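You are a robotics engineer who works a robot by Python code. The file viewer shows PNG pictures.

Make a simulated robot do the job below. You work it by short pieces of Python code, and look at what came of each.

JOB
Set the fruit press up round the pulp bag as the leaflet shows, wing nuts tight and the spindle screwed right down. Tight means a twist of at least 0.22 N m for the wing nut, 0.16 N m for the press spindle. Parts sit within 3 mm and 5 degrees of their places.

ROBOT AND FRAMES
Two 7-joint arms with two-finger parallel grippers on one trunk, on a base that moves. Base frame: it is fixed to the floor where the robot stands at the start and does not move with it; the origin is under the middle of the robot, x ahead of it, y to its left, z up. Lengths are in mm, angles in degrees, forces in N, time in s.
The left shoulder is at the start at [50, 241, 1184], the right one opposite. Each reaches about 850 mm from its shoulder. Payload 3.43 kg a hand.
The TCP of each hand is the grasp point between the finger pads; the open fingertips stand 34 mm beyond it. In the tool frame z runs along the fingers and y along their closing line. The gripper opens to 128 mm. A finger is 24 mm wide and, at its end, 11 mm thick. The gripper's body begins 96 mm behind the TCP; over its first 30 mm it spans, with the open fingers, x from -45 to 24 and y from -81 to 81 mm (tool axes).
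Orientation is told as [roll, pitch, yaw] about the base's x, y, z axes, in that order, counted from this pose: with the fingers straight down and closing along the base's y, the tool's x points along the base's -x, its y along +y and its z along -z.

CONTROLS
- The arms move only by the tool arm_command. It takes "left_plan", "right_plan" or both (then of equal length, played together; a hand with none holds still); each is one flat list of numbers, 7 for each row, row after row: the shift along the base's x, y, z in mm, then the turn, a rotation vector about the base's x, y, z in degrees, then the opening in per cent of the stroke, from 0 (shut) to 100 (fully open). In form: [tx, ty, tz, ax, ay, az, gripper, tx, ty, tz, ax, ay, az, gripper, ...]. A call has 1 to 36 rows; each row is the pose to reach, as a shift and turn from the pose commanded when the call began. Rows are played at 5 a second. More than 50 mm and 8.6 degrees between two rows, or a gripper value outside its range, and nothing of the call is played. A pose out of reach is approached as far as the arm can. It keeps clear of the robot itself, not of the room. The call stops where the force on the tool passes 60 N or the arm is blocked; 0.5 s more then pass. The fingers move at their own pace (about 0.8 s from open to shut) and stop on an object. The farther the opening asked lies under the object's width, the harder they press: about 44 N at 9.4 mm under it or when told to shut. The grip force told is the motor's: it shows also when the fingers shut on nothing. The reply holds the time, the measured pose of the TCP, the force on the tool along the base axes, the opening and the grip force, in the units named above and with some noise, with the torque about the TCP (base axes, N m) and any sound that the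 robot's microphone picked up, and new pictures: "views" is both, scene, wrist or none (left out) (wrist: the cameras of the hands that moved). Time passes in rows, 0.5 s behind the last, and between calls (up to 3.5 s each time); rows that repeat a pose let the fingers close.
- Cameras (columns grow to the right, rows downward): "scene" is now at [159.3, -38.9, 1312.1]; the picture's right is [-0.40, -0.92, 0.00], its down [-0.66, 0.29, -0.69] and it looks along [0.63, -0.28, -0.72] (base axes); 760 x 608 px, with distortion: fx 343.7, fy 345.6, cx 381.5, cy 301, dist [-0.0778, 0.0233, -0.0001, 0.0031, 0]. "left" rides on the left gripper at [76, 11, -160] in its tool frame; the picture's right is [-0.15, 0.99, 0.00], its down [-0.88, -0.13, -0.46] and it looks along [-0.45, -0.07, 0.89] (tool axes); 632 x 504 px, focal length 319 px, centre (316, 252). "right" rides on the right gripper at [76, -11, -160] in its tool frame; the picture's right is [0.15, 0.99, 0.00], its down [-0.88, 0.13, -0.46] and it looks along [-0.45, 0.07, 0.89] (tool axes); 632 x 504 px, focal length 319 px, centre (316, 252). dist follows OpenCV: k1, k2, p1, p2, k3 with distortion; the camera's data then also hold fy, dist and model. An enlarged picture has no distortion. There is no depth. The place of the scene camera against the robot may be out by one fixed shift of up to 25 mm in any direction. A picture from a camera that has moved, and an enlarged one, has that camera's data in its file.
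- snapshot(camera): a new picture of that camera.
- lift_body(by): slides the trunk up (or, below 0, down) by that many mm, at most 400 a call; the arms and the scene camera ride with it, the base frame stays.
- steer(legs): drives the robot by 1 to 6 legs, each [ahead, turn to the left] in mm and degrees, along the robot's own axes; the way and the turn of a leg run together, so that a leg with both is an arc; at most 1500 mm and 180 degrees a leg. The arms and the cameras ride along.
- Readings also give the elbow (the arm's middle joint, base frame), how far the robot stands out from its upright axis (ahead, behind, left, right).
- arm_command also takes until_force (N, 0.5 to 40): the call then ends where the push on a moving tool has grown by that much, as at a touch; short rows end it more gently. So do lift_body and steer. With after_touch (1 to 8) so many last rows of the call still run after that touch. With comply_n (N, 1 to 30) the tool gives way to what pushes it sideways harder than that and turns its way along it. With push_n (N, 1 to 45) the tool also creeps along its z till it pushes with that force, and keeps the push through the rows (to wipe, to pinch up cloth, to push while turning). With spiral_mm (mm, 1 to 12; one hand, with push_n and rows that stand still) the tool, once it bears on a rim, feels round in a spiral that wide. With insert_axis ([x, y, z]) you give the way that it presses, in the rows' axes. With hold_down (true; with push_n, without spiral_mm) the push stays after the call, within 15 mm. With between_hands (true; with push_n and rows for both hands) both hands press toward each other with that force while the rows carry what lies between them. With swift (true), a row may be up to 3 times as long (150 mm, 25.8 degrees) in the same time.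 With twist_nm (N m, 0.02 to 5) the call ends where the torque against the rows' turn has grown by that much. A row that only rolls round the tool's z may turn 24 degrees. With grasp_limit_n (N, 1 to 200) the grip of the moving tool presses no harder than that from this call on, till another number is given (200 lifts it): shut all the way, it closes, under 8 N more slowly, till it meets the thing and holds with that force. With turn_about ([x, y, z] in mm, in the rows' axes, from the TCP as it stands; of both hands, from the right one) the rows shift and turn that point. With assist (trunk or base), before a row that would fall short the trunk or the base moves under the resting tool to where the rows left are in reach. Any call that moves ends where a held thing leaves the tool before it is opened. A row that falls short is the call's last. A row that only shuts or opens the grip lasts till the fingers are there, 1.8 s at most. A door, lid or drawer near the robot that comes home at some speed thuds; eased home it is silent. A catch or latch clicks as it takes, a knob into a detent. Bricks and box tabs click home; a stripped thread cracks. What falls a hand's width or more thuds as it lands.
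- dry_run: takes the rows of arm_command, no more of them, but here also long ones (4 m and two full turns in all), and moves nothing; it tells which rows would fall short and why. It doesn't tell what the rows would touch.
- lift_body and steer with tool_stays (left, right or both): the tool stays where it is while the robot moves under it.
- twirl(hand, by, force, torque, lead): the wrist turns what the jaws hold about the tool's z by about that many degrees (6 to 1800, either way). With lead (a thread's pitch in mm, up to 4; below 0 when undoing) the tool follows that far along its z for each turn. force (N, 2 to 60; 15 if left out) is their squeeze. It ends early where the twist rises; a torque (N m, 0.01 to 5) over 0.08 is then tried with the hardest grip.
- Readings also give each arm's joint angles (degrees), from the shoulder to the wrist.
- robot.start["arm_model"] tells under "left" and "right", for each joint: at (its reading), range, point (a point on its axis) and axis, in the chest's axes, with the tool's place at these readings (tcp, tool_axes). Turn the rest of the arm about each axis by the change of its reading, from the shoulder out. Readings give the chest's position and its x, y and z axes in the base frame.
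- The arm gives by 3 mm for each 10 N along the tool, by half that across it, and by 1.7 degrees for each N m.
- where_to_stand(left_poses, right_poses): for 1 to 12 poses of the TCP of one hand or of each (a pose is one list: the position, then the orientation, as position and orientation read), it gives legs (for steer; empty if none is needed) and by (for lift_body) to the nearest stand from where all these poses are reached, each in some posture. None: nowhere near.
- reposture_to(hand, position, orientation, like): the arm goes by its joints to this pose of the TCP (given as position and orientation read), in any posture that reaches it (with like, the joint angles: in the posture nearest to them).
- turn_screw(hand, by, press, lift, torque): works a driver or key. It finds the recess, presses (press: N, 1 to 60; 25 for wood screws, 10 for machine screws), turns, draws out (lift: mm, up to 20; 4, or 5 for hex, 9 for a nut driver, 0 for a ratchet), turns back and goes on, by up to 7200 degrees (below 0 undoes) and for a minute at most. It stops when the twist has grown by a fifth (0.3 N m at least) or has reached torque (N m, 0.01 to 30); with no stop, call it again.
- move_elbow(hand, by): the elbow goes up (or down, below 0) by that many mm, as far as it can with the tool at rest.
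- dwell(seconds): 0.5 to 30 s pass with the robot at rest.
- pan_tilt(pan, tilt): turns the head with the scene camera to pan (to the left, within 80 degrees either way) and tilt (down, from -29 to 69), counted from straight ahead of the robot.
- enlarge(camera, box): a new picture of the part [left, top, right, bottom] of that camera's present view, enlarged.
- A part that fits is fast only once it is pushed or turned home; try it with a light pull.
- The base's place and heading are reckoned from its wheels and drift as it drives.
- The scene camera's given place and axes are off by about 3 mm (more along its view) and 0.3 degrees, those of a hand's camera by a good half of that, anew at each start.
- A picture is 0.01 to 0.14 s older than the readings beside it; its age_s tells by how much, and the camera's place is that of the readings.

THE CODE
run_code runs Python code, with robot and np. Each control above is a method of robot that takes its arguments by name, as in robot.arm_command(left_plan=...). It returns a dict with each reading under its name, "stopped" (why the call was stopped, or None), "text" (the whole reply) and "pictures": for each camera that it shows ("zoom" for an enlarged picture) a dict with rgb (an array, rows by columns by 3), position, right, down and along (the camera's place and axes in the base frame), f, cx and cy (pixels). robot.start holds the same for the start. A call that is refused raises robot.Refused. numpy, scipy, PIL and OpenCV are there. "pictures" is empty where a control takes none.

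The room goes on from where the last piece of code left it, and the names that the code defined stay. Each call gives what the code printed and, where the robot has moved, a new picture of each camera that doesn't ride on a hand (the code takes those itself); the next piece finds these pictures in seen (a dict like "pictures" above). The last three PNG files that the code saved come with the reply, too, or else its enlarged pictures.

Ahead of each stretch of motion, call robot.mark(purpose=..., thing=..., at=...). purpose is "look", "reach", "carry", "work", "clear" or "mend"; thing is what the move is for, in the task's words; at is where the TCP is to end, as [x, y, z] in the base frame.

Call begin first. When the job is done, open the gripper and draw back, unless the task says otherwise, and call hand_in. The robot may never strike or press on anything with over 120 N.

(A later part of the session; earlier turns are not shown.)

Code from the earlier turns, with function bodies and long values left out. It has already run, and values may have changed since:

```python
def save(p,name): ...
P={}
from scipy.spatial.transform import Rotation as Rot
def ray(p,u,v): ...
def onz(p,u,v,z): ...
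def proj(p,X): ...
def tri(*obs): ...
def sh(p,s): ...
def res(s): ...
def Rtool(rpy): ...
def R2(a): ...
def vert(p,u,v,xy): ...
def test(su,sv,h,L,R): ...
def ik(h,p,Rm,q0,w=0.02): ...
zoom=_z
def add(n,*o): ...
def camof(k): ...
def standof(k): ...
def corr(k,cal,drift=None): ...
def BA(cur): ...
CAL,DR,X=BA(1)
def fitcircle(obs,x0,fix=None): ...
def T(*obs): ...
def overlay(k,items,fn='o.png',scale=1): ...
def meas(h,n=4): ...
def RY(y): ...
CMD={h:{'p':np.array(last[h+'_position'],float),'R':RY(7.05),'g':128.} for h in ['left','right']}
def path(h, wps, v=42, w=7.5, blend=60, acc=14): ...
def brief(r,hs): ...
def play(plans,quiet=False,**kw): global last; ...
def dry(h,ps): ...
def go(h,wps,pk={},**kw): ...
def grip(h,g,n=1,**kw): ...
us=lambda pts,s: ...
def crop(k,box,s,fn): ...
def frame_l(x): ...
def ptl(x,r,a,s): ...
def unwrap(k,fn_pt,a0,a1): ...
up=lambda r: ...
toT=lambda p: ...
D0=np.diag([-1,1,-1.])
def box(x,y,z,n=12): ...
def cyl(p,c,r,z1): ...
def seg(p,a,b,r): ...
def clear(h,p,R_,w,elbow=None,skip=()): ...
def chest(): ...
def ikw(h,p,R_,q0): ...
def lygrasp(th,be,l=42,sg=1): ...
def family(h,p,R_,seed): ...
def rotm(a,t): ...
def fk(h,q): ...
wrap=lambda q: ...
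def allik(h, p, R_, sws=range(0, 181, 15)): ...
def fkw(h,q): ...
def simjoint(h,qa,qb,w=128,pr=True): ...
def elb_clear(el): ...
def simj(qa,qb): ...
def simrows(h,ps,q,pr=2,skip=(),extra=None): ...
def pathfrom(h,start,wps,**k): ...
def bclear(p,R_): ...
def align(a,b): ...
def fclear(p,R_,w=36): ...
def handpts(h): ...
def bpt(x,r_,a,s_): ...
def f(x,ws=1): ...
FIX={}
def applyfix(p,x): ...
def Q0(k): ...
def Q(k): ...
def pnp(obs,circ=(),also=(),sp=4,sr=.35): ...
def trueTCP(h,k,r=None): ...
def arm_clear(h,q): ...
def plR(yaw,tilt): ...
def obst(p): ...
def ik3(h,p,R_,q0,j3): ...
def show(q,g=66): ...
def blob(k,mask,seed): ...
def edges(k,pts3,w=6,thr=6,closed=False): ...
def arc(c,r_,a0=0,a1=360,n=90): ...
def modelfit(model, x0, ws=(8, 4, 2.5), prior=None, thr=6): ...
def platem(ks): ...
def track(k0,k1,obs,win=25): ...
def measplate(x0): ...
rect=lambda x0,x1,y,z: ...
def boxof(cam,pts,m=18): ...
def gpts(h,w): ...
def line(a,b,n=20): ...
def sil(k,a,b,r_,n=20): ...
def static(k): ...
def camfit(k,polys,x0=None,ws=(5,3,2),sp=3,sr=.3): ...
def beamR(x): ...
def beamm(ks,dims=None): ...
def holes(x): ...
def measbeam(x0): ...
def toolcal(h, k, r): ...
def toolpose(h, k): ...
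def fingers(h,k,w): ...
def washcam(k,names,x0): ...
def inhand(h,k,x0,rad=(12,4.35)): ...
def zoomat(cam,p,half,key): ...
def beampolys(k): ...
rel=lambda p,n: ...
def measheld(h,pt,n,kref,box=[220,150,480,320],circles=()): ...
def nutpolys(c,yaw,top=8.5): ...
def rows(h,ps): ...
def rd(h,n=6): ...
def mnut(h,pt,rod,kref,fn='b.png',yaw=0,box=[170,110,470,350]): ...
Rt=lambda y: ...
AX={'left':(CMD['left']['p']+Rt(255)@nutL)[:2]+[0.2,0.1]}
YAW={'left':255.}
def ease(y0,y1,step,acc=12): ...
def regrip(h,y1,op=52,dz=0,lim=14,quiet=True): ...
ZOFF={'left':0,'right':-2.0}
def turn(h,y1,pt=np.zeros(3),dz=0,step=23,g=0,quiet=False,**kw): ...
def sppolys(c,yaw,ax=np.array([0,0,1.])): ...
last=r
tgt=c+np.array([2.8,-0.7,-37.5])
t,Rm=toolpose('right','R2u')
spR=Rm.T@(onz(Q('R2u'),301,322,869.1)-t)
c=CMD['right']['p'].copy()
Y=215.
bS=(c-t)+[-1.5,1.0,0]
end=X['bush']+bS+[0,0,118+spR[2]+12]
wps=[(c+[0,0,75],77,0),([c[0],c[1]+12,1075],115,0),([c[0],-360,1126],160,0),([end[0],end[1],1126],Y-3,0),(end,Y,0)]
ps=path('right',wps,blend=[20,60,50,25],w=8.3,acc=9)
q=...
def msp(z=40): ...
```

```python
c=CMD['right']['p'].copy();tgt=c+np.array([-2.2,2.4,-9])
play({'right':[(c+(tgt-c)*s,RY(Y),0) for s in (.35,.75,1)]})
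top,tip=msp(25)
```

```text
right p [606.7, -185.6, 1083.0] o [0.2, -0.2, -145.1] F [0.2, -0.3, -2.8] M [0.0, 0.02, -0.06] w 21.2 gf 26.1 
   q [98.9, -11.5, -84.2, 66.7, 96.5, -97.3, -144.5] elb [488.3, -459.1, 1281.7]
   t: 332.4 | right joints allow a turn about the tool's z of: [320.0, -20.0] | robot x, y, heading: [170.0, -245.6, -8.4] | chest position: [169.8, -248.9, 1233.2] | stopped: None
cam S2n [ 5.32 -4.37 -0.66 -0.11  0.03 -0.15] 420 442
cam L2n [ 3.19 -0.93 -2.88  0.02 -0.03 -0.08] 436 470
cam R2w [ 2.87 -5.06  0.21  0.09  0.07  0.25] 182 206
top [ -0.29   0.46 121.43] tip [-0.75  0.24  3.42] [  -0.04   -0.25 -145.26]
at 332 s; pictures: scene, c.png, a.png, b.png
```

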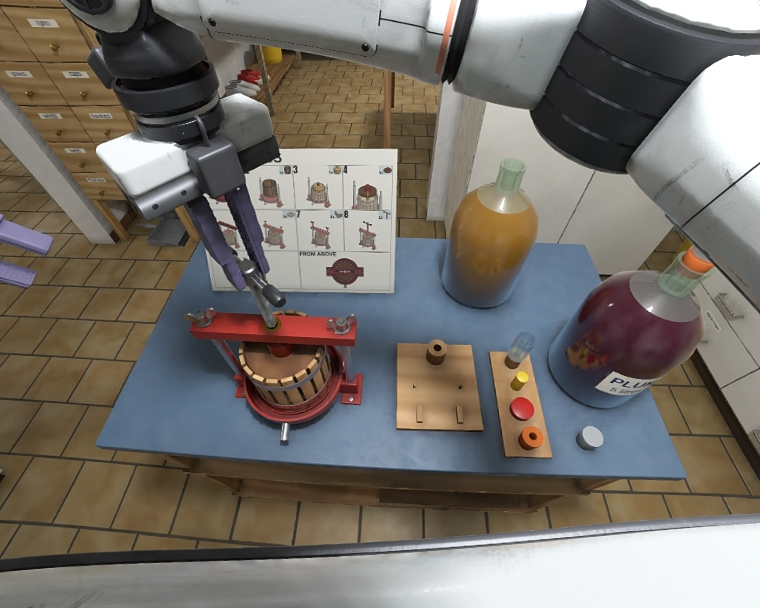

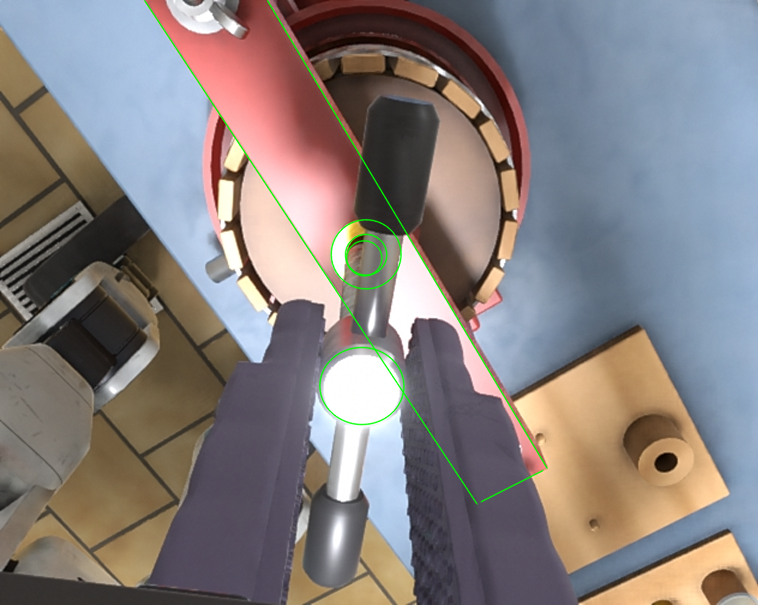

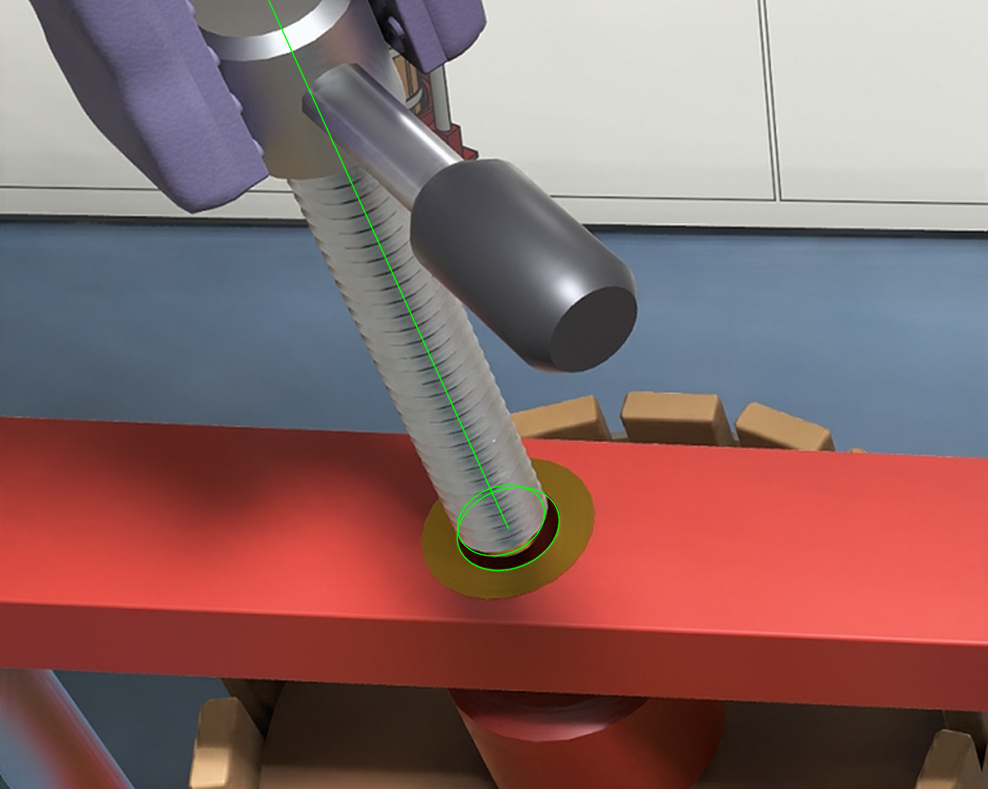

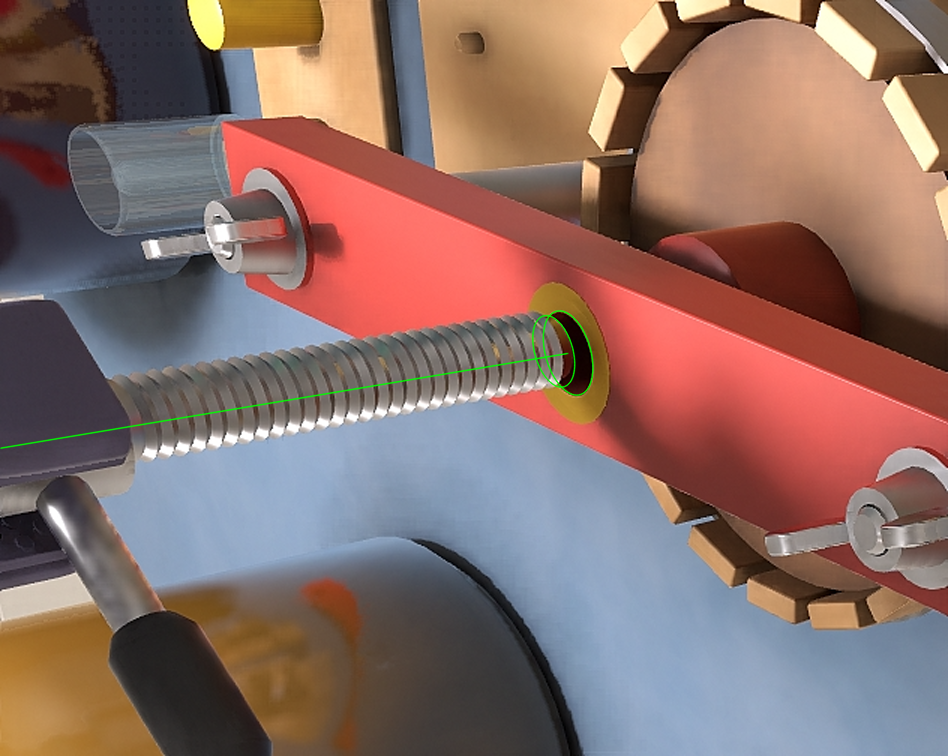

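```python
c0=CMD['right']['p']+[0.25,-0.15,0];zs=np.arange(1,26)*1.3
r=play({'right':[(c0+[0,0,-z],RY(Y),0) for z in zs]},until_force=5)
top,tip=msp(25);print(c0)
```

```text
right p [607.5, -186.9, 1080.4] o [0.1, -0.1, -145.1] F [2.8, -0.4, -4.7] M [0.04, -0.09, -0.01] w 21.2 gf 25.6 
   q [98.5, -11.4, -84.4, 66.8, 96.2, -97.0, -144.5] elb [487.2, -460.5, 1277.1]
   t: 333.9 | right joints allow a turn about the tool's z of: [320.0, -20.0] | robot x, y, heading: [170.0, -245.6, -8.4] | chest position: [170.4, -247.9, 1232.4] | stopped in row 5 (right hand): the force on the tool changed by as much as was asked; the commanded pose now lies on the row's line, as far along as the tool got | stopped: stopped in row 5 (right hand): the force on the tool changed by as much as was asked; the commanded pose now lies on the row's line, as far along as the tool got
cam S2n [ 5.31 -4.38 -0.7  -0.11  0.03 -0.15] 420 445
cam L2n [ 3.03 -1.07 -2.93  0.05 -0.07 -0.06] 427 459
cam R2w [ 3.06 -3.85 -1.23  0.1   0.08  0.25] 257 285
top [  0.67   0.32 117.59] tip [ 0.35  0.17 -0.4 ] [  -0.03   -0.17 -145.29]
[ 605.71 -184.46 1083.54]
at 334 s; pictures: scene, c.png, a.png, b.png
```

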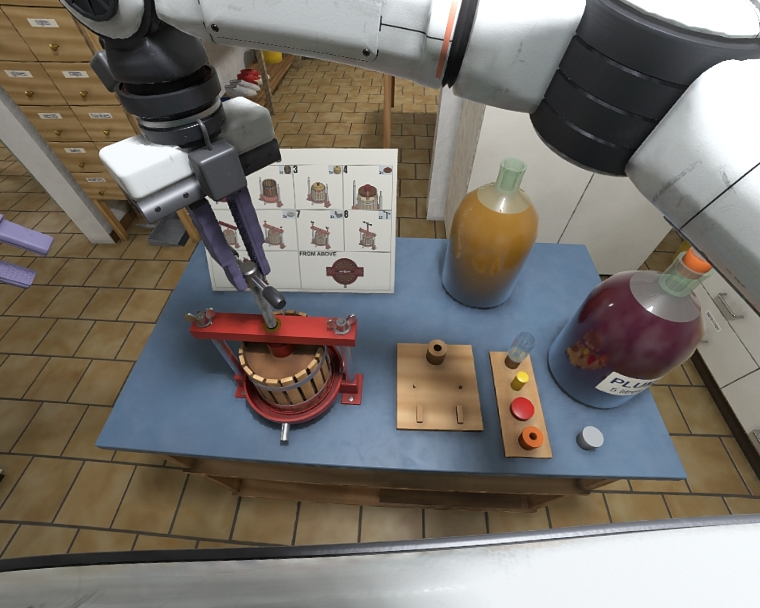

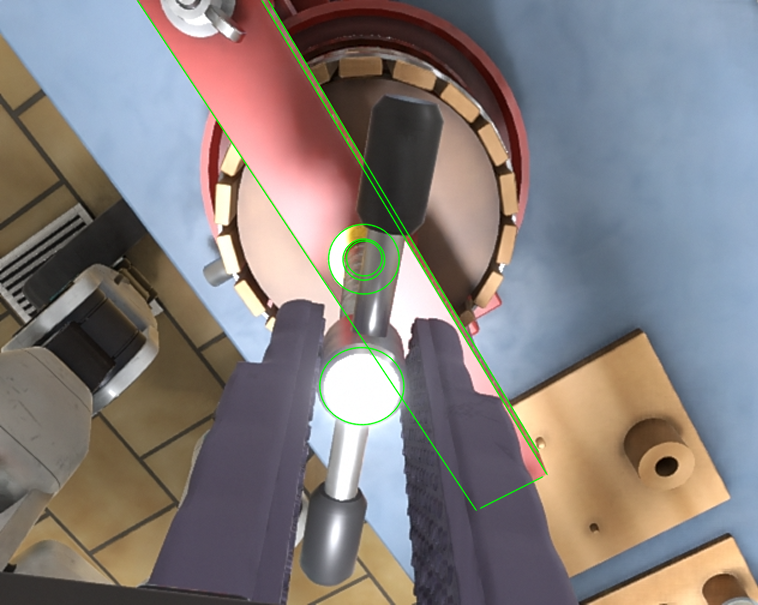

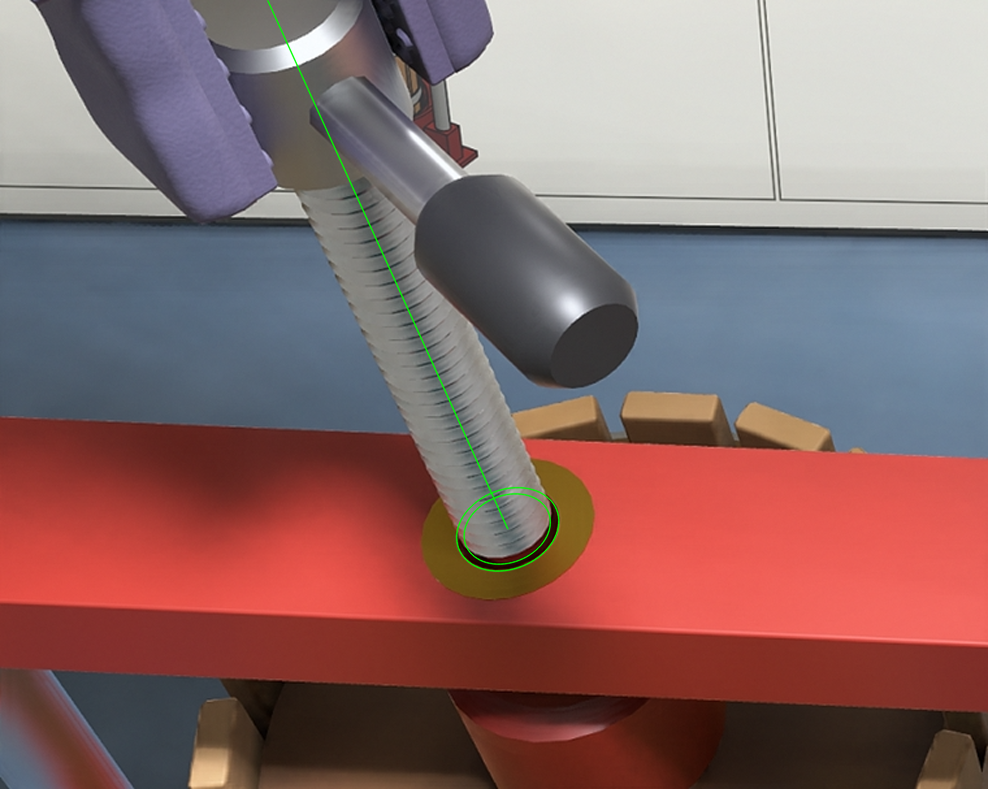

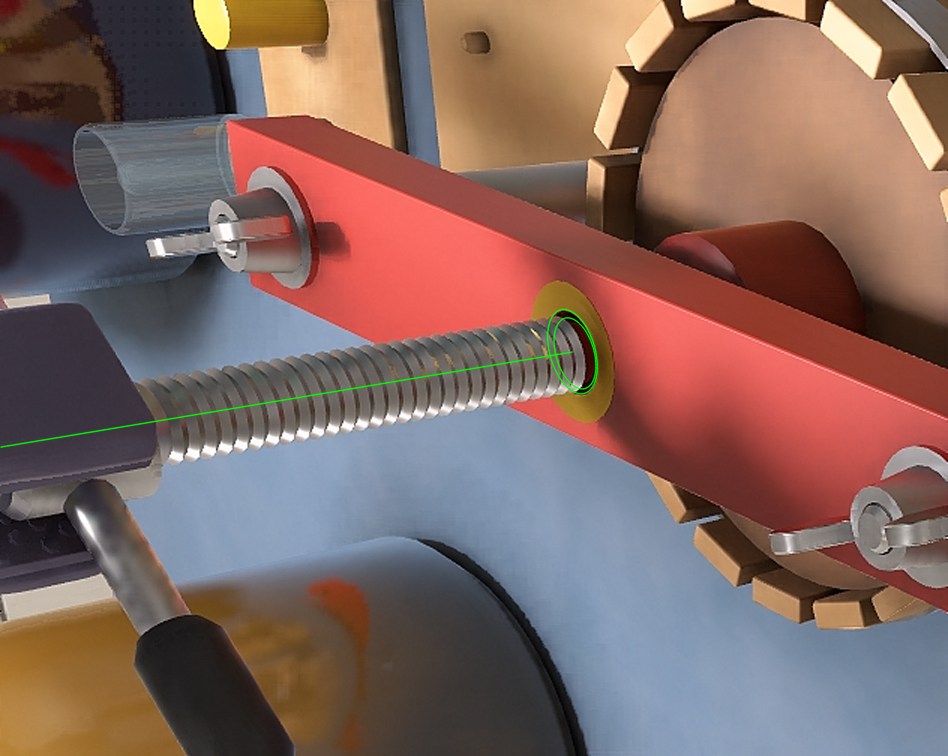

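```python
CMD['right']={'p':c0+[0,0,-3.5],'R':RY(Y),'g':0};AX['right']=c0[:2]+[0.2,0];ZOFF['right']=0
robot.mark(purpose='work',thing='press spindle',at=[float(AX['right'][0]),float(AX['right'][1]),1048.])
r=turn('right',-75,step=15,push_n=3,twist_nm=0.15)
print([l for l in r['text'].split('\n') if 'sound' in l.lower()],YAW)
top,tip=msp(25)
```

```text
right p [604.2, -187.4, 1076.3] o [-0.1, -0.2, -75.4] F [-2.0, -1.6, -0.1] M [0.15, 0.2, 0.01] w 21.2 gf 25.5 
   q [95.3, -11.7, -81.1, 67.3, 91.7, -99.5, 146.3] elb [492.5, -459.2, 1264.7]
   t: 338.4 | right joints allow a turn about the tool's z of: [20.0, -310.0] | robot x, y, heading: [170.0, -245.5, -8.4] | chest position: [169.5, -249.2, 1232.5] | stopped: None
[] {'left': 15.3, 'right': -75.0}
cam S2n [ 5.19 -4.44 -0.54 -0.11  0.03 -0.15] 426 440
cam L2n [ 2.53 -1.02 -2.39  0.07 -0.11 -0.05] 415 447
cam R2w [ 4.79 -2.28 -1.92  0.08  0.06  0.3 ] 281 304
top [ -0.09   0.31 112.66] tip [-0.28 -0.37 -5.33] [ -0.17  -0.3  -75.57]
at 338 s; pictures: scene, c.png, a.png, b.png
```

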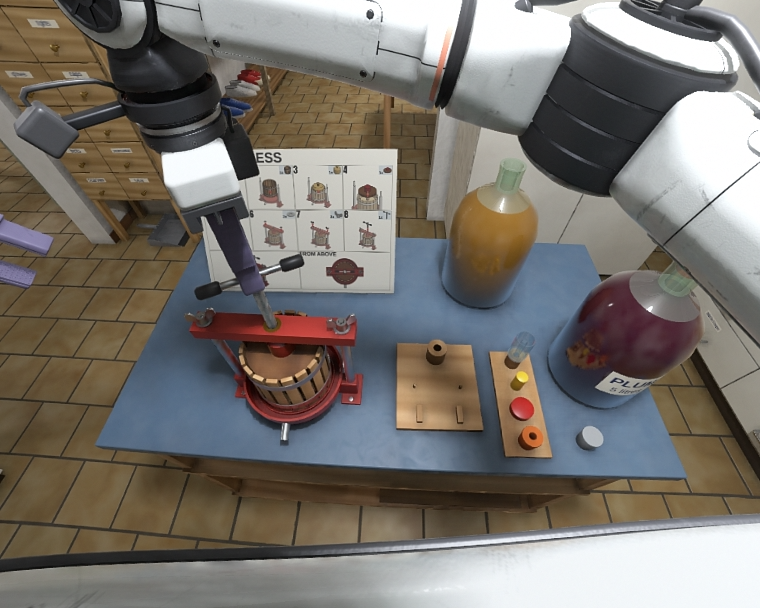

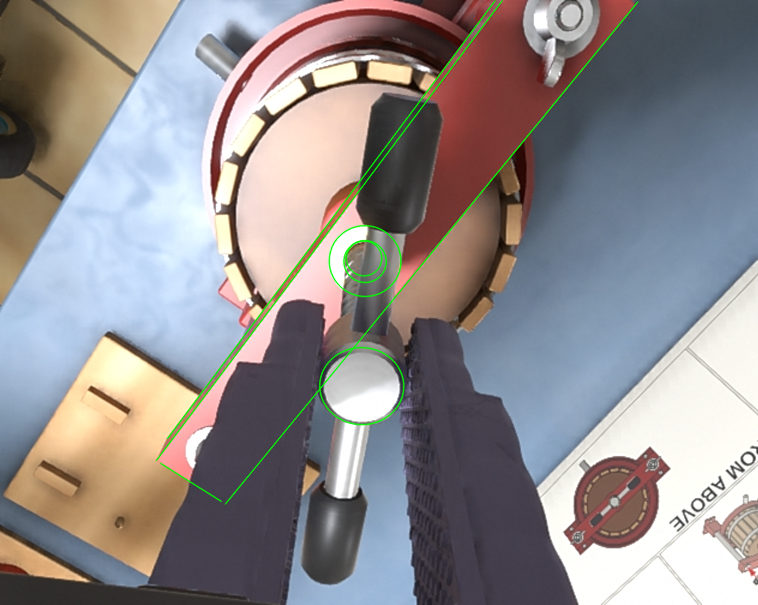

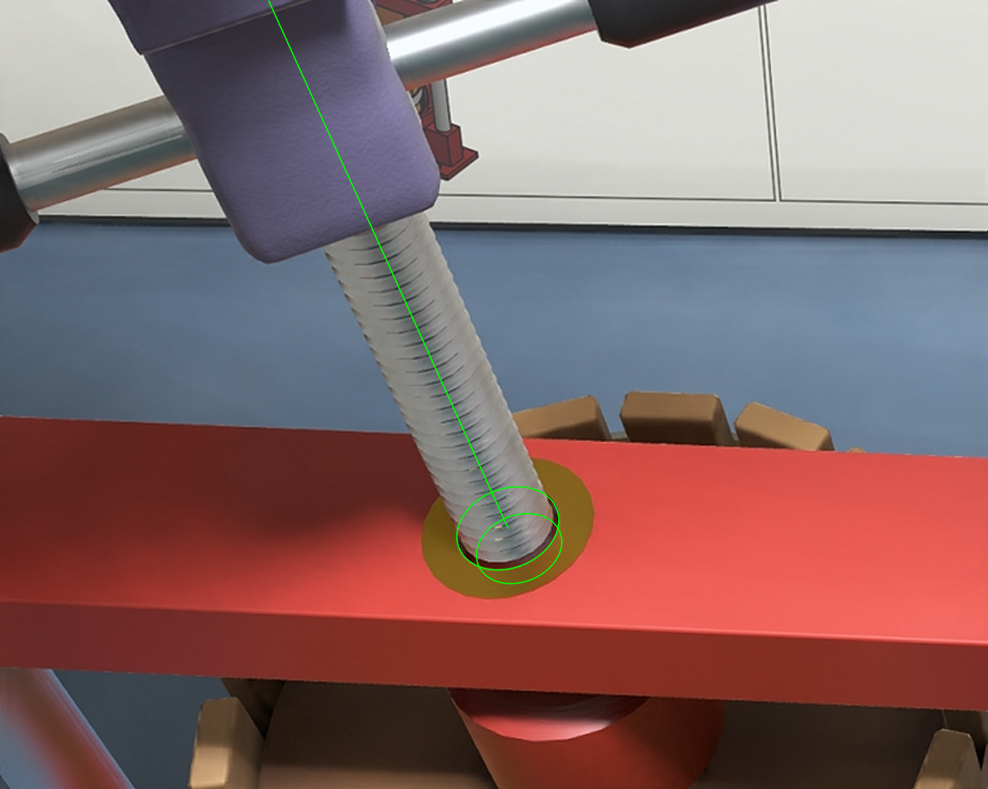

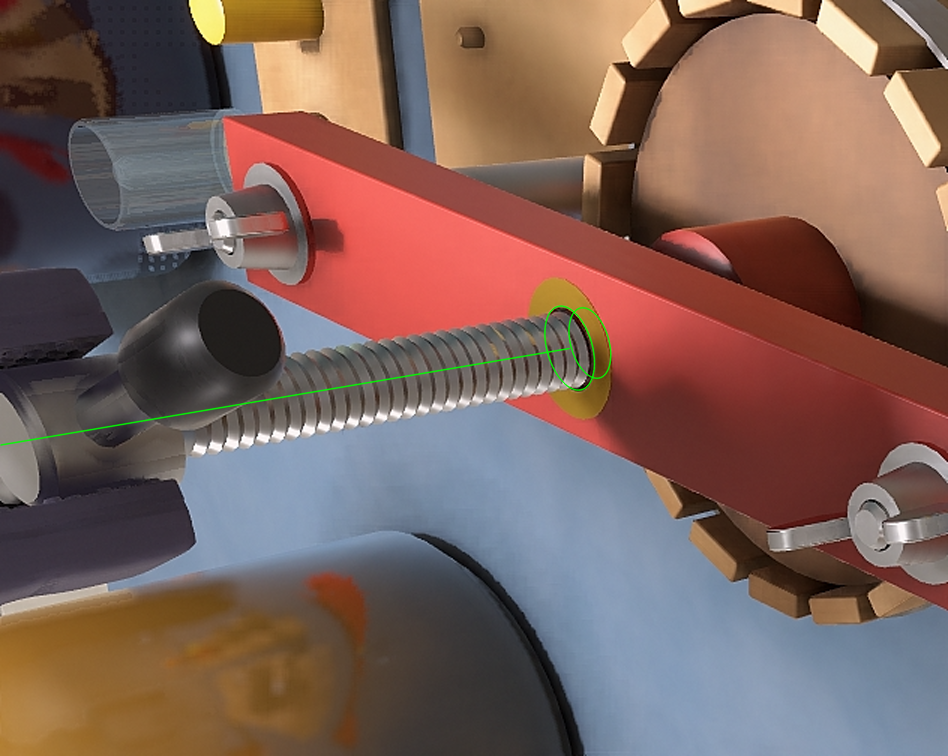

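```python
c=CMD['right']['p'].copy()
r=play({'right':[(c+[0,0,z],RY(-75.),0) for z in (1,2,3)]})
```

```text
right p [604.2, -187.4, 1076.3] o [-0.1, -0.2, -75.4] F [-0.1, -1.3, -7.9] M [0.1, 0.18, 0.0] w 21.2 gf 26.4 
   q [95.3, -11.6, -81.0, 67.5, 91.7, -99.5, 146.4] elb [492.5, -459.2, 1264.7]
   t: 339.0 | right joints allow a turn about the tool's z of: [20.0, -310.0] | robot x, y, heading: [170.0, -245.5, -8.4] | chest position: [170.0, -249.1, 1232.4] | stopped: None
at 339 s; pictures: scene
```

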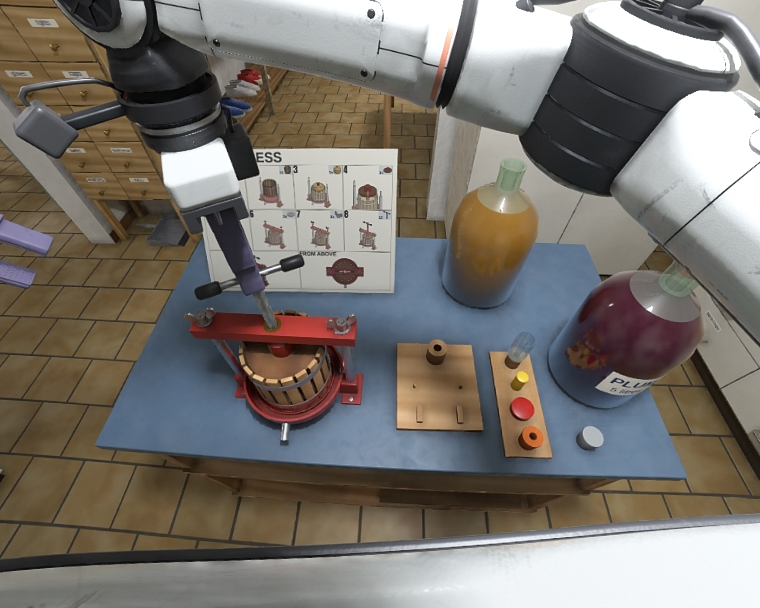

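```python
zc=c[2];ax=AX['right'].copy();RC=47
pol=lambda a,z,r=RC:np.r_[ax+r*np.array([np.cos(np.radians(a)),np.sin(np.radians(a))]),z]
r=play({'right':[(c+[0,0,1],RY(-75.),34)]})
zoomat('left',X['bush']+[0,0,50],80,'L2p')
A0=5.
ps=path('right',[(c+[0,0,34],-72,34),(pol(A0,zc+34),-60,6),(pol(A0,zc),-55,0)],blend=10,v=20,acc=10)
for p,R_,g in ps: print((p-c).round(0),round(g))
print(dry('right',ps+[(pol(a,zc),RY(-55.),0) for a in np.arange(A0,A0-361,-30)]))
```

```text
right p [606.9, -186.0, 1076.3] o [-0.1, -0.2, -75.4] F [0.3, -0.2, -0.6] M [0.01, 0.0, 0.02] w 34.2 gf 0.0 
   q [95.3, -11.7, -81.0, 67.2, 91.7, -99.6, 146.3] elb [487.1, -457.5, 1264.9]
   t: 340.0 | right joints allow a turn about the tool's z of: [20.0, -310.0] | robot x, y, heading: [170.0, -245.6, -8.4] | chest position: [169.5, -249.2, 1232.5] | stopped: None
[0. 0. 8.] 34
[ 0.  0. 25.] 34
[14.  1. 34.] 26
[34.  3. 34.] 14
[47.  4. 24.] 4
[47.  4.  7.] 1
[47.  4.  0.] 0
right hand would fall short: row 5, 17, 18, 19 (row 5: the arm would meet the robot's body; short by 4.0 mm and 1.0 degrees; another posture of the arm reaches the last pose; with assist the robot looks for a place from which the rows are in reach)
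at 340 s; pictures: scene, L2p.png
```

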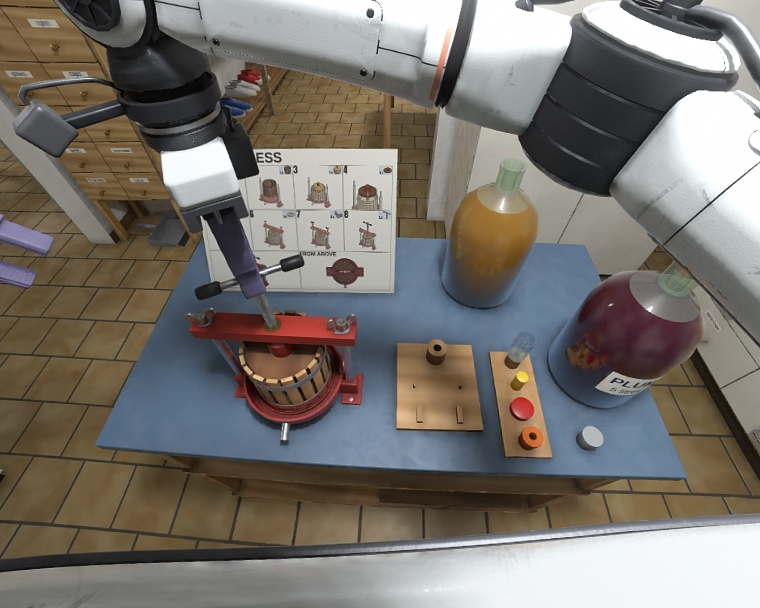

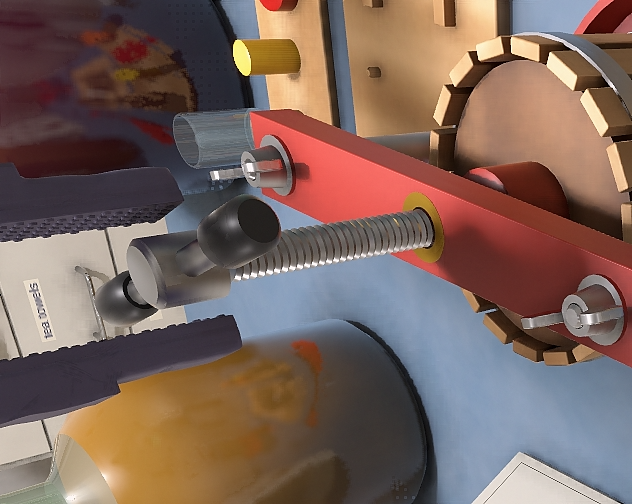

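```python
def leanR(th,y,dirn=45): return Rot.from_rotvec(np.radians(th)*np.array([np.sin(np.radians(dirn)),-np.cos(np.radians(dirn)),0]))*RY(float(y))
def cpose(a,z,y,th,r):
    R_=leanR(th,y);return (pol(a,z,r)+[0,0,-25]-R_.as_matrix()@D0@[0,0,25],R_,0)
for th,rc in ((0,36),(4,44),(7,44),(10,44)):
    e=cpose(A0,zc,-55,th,rc)
    ps=path('right',[(c+[0,0,34],-72,34),(e[0]+[0,0,34],leanR(th,-60),6),e],blend=10,v=20,acc=10)
    print(th,rc,dry('right',ps+[cpose(a,zc,-55,th,rc) for a in np.arange(A0,A0-721,-30)]))
```

```text
0 36 right hand would fall short: row 17, 18, 19, 30, 31 (row 17: the arm would meet the robot's body; short by 5.0 mm and 0.0 degrees; another posture of the arm reaches the last pose; with assist the robot looks for a place from which the rows are in reach)
4 44 every row is in reach
7 44 every row is in reach
10 44 every row is in reach
at 340 s; pictures: scene
```

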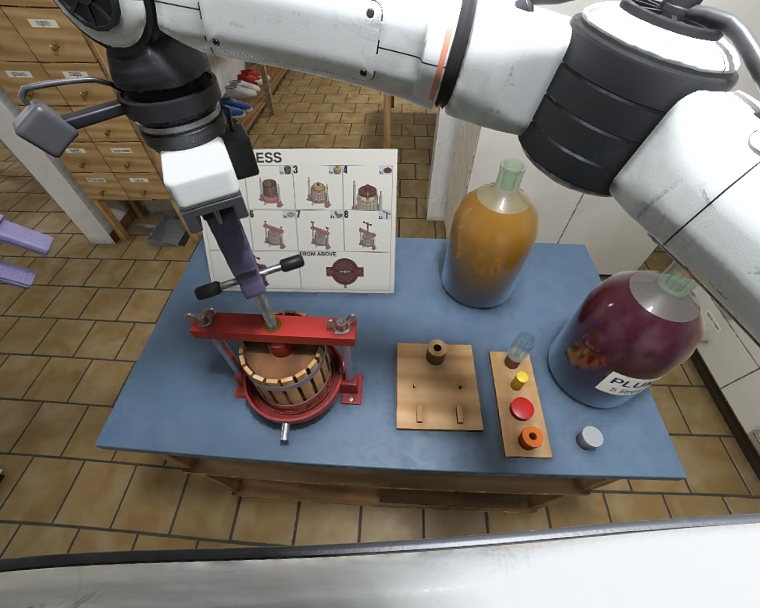

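```python
TL,RC=7,45
e=cpose(A0,zc-1,-55,TL,RC)
ps=path('right',[(c+[0,0,34],-72,34),(e[0]+[0,0,34],leanR(TL,-60),6),e],blend=10,v=20,acc=10)
def crank(a0,a1,z0,pitch,y0,y1,step=28):
    return [cpose(a,z0-pitch*(a0-a)/360,y0+(y1-y0)*(a-a0)/(a1-a0),TL,RC) for a in ease(a0,a1,step,acc=10)]
A1=A0-760
pc=crank(A0,A1,zc-1,3,-55,0)
print(len(ps),len(pc),dry('right',ps+pc))
play({'right':ps})
if not last['stopped'] and np.linalg.norm(last['right_contact_force'])<3: play({'right':pc})
ST=dict(a=A1,z=zc-1-3*760/360,y=0)
def mtop():
    zoomat('scene',X['bush']+[0,0,10],90,'S2n');camfit('S2n',beampolys('S2n'),FIX['S2m'],ws=(8,4,2.5),sp=1,sr=.05)
    zoomat('left',X['bush']+[0,0,10],110,'L2n');camfit('L2n',beampolys('L2n'),FL0,ws=(14,8,4,2.5),sp=4,sr=.03)
    zoomat('scene',X['bush']+[0,0,45],60,'S2o');FIX['S2o']=FIX['S2n']
    zoomat('left',X['bush']+[0,0,45],80,'L2p');FIX['L2p']=FIX['L2n']
FL0=np.array([3.28,-0.94,-3.64,-0.04,0.05,-0.13]);P['L2p0']=P['L2p'];FIX['L2p0']=FIX['L2p']
mtop()
```

```text
7 29 every row is in reach
right p [648.4, -184.4, 1074.2] o [7.2, 1.0, -55.0] F [-0.8, 0.9, -0.1] M [-0.01, 0.02, 0.0] w 0.8 gf 0.2 
   q [94.8, -9.6, -81.3, 65.5, 88.1, -92.5, 121.6] elb [491.6, -470.7, 1261.0]
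   t: 341.8 | right joints allow a turn about the tool's z of: [50.0, -290.0] | robot x, y, heading: [170.0, -245.6, -8.4] | chest position: [169.5, -249.1, 1232.5] | stopped: None
right p [641.3, -214.7, 1068.3] o [5.1, -5.1, -0.5] F [0.5, 0.7, -0.4] M [0.01, -0.06, 0.04] w 0.2 gf 34.0 
   q [93.8, -3.3, -81.8, 73.7, 88.5, -92.2, 68.7] elb [493.6, -504.1, 1257.2]
   t: 348.8 | right joints allow a turn about the tool's z of: [100.0, -240.0] | robot x, y, heading: [170.0, -245.6, -8.4] | chest position: [169.5, -249.1, 1232.5] | stopped: None
cam S2n [ 5.28 -4.34 -0.69 -0.12  0.03 -0.14] 428 446
cam L2n [ 3.7  -0.52 -1.75 -0.04  0.05 -0.13] 417 447
at 349 s; pictures: scene, L2n.png, S2o.png, L2p.png
```

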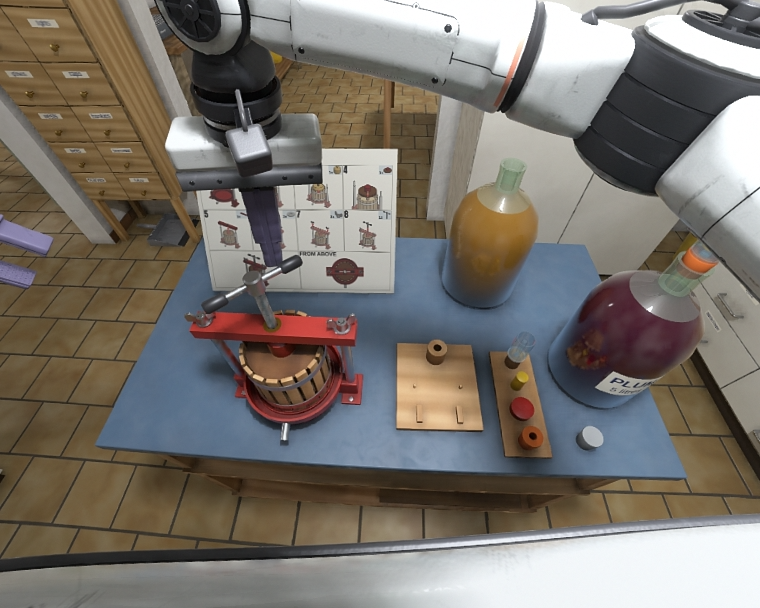

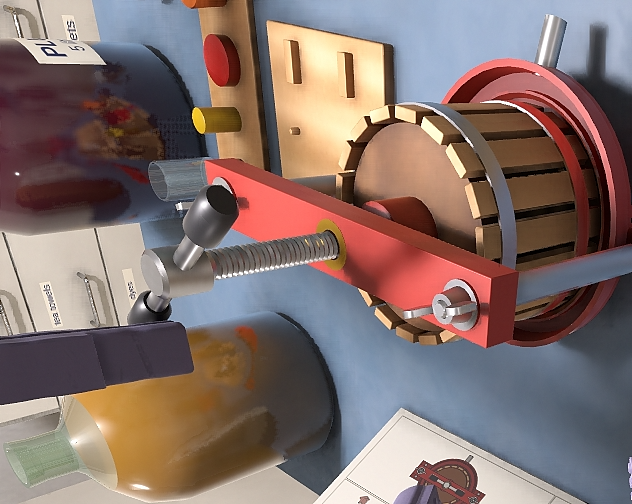

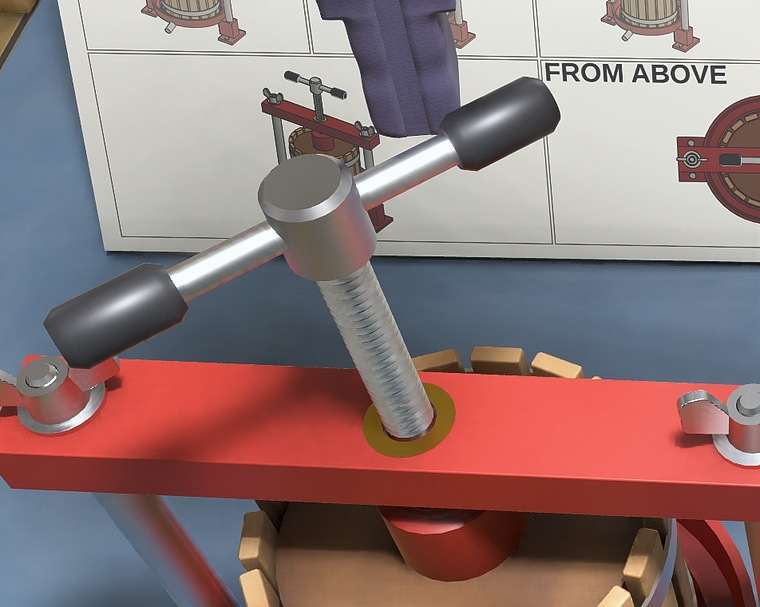

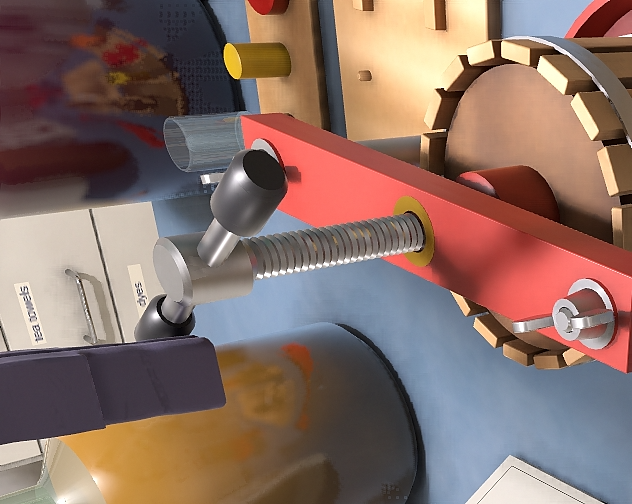

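```python
from scipy.optimize import minimize_scalar
def hgt(k,uv,buv=None):
    q=Q(k);o=np.zeros(2) if buv is None else np.array(buv)-proj(q,X['bush'])
    r=minimize_scalar(lambda z:np.linalg.norm(proj(q,X['bush']+[0,0,z])+o-uv),bounds=(-60,150),method='bounded');return round(r.x,1),round(r.fun,1)
print(hgt('L2p0',(144,273),(424,228)),hgt('L2p',(169,270),(414,231)),hgt('S2o',(303,182)),X['boss']-X['bush'])
zoomat('scene',X['boss'],22,'S2q');zoomat('left',X['boss'],26,'L2r')
zoom('right',[150,60,480,330],'R2w')
```

```text
(np.float64(111.9), np.float64(2.5)) (np.float64(100.1), np.float64(2.3)) (np.float64(100.9), np.float64(1.5)) [  1.59  -0.14 -31.58]
at 349 s; pictures: S2q.png, L2r.png, R2w.png
```

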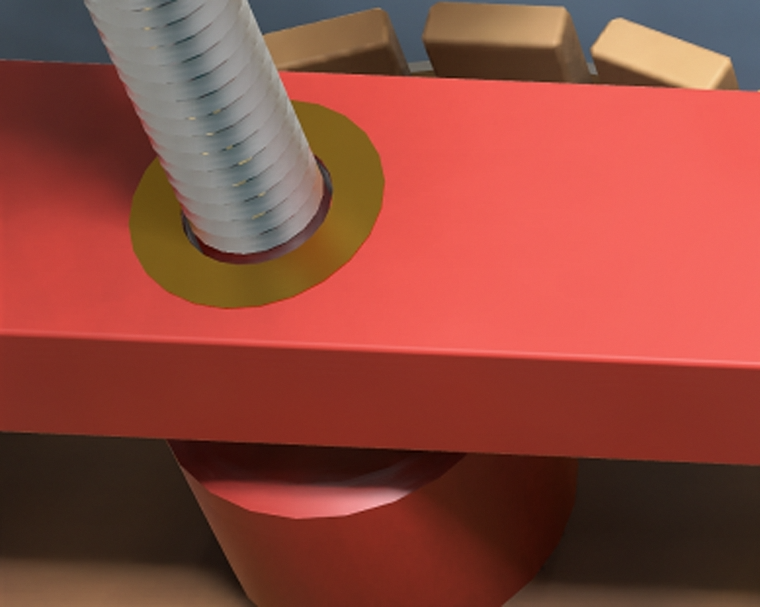

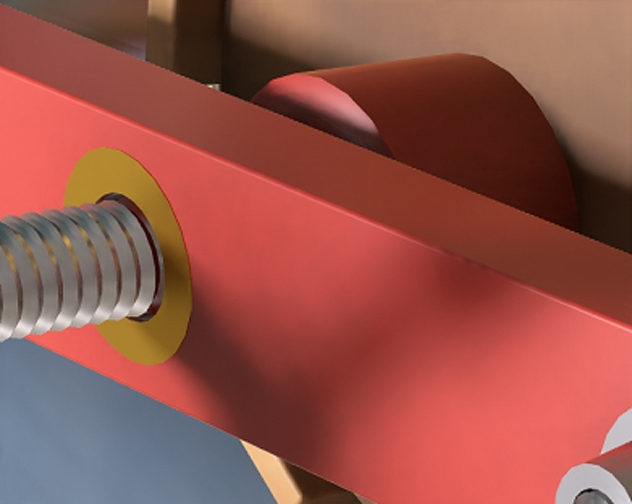

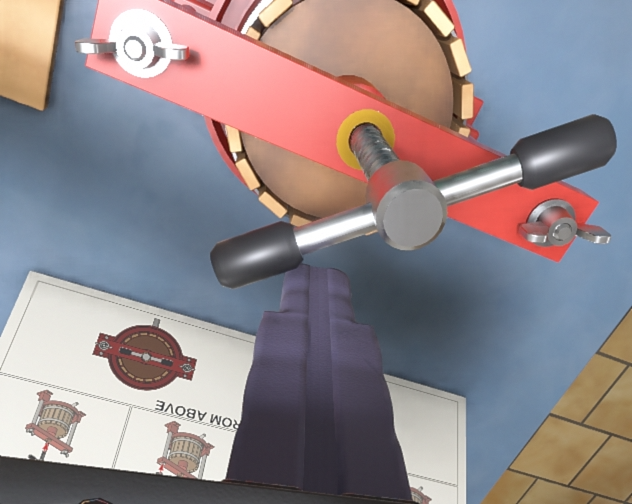

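```python
pc=crank(ST['a'],ST['a']-720,ST['z'],6,0,70)
pc=[(p-[0,0,min(5,2*(i+1))],R_,g) for i,(p,R_,g) in enumerate(pc)]
t_=dry('right',pc);print(t_)
if 'every row' in t_:
    r=play({'right':pc});ST=dict(a=ST['a']-720,z=ST['z']-17,y=70)
    if not r['stopped'] and np.linalg.norm(r['right_contact_force'])<2.5:
        pc=crank(ST['a'],ST['a']-360,ST['z'],6,70,100,step=12)
        t_=dry('right',pc);print(t_)
        if 'every row' in t_: r=play({'right':pc},until_force=3.2)
mtop();zoom('right',[150,60,480,330],'R2w')
```

```text
every row is in reach
right p [640.9, -211.2, 1049.1] o [-3.1, -6.6, 70.2] F [-0.5, 2.5, 1.2] M [0.07, 0.03, 0.0] w 0.2 gf 34.0 
   q [92.7, -3.0, -83.7, 74.3, 88.1, -90.0, -1.3] elb [493.0, -505.3, 1246.3]
   t: 354.9 | right joints allow a turn about the tool's z of: [170.0, -170.0] | robot x, y, heading: [170.0, -245.5, -8.4] | chest position: [169.3, -248.7, 1232.5] | stopped: None
cam S2n [ 5.21 -4.47 -0.57 -0.11  0.03 -0.15] 416 438
cam L2n [ 3.62 -0.74 -1.86 -0.04  0.05 -0.13] 406 439
at 355 s; pictures: scene, S2o.png, L2p.png, R2w.png
```

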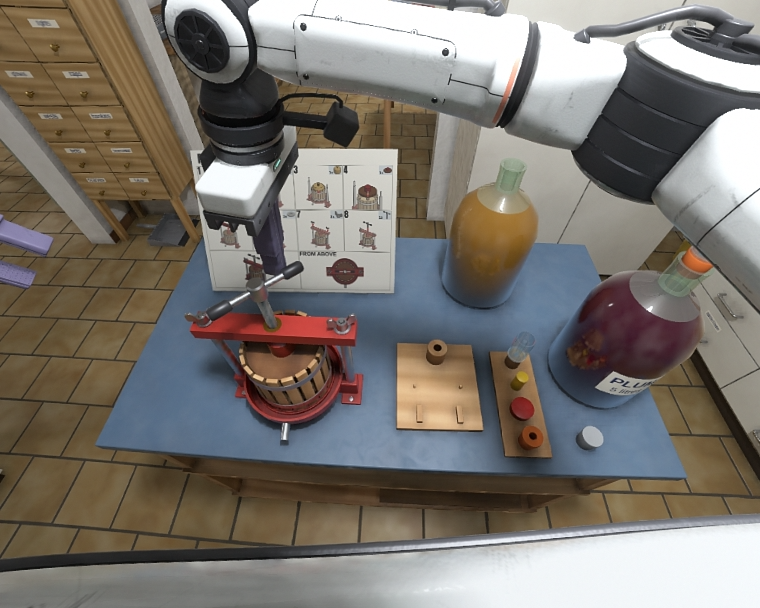

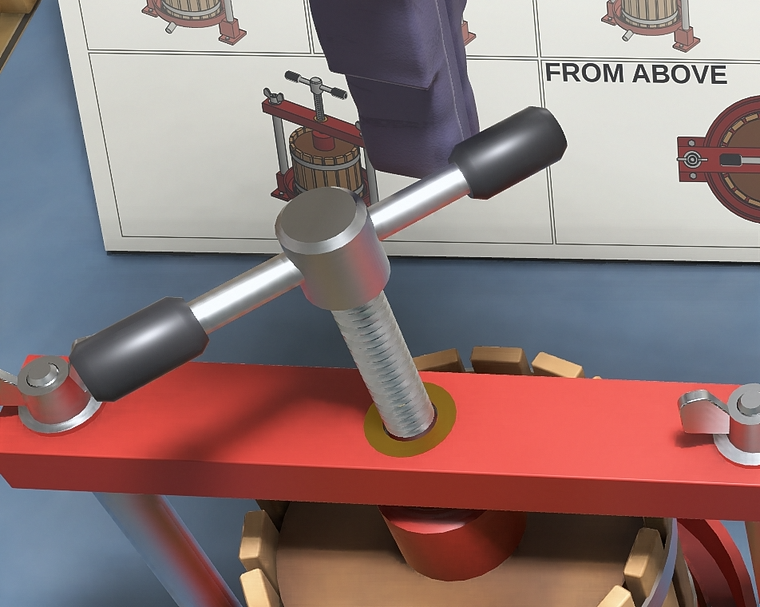

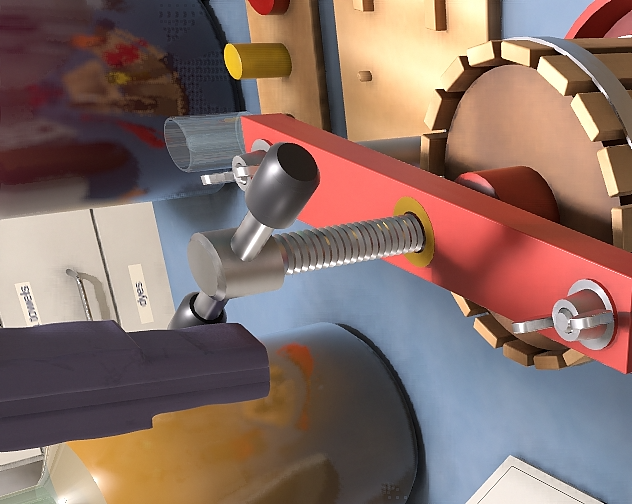

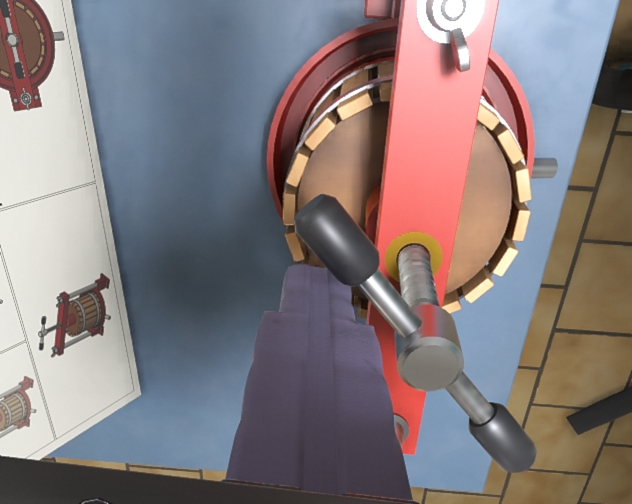

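```python
print(hgt('L2p',(203,266),(414,231)),hgt('S2o',(320,214)))
def axtorque(r):
    p=(np.array(r['right_position'])[:2]-np.array([606.0,-186.3]))/1000;F=r['right_contact_force'];return round(r['right_wrist_torque'][2]+p[0]*F[1]-p[1]*F[0],3)
print(axtorque(last))
pc=crank(ST['a'],ST['a']-280,ST['z'],6,70,70,step=8)
t_=dry('right',pc);print(len(pc),t_)
if 'every row' in t_: r=play({'right':pc},until_force=3);print(axtorque(r),[l for l in r['text'].split('\n') if 'sound' in l.lower()])
mtop();zoom('right',[150,60,480,330],'R2w')
```

```text
(np.float64(88.3), np.float64(0.6)) (np.float64(89.0), np.float64(2.5))
0.075
35 every row is in reach
right p [589.1, -230.0, 1048.1] o [-3.2, -6.5, 70.1] F [0.8, 0.7, 0.6] M [-0.02, 0.01, -0.02] w 0.2 gf 34.0 
   q [91.8, 3.0, -82.9, 90.4, 87.7, -91.2, 8.8] elb [491.7, -538.4, 1244.1]
   t: 358.0 | right joints allow a turn about the tool's z of: [160.0, -180.0] | robot x, y, heading: [169.9, -245.6, -8.4] | chest position: [169.5, -249.2, 1232.5] | stopped in row 11 (right hand): the force on the tool changed by as much as was asked; the commanded pose now lies on the row's line, as far along as the tool got | stopped: stopped in row 11 (right hand): the force on the tool changed by as much as was asked; the commanded pose now lies on the row's line, as far along as the tool got
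0.003 []
cam S2n [ 5.09 -4.46 -0.47 -0.12  0.03 -0.14] 383 416
cam L2n [ 3.6  -0.47 -1.82 -0.04  0.05 -0.13] 438 471
at 358 s; pictures: scene, S2o.png, L2p.png, R2w.png
```

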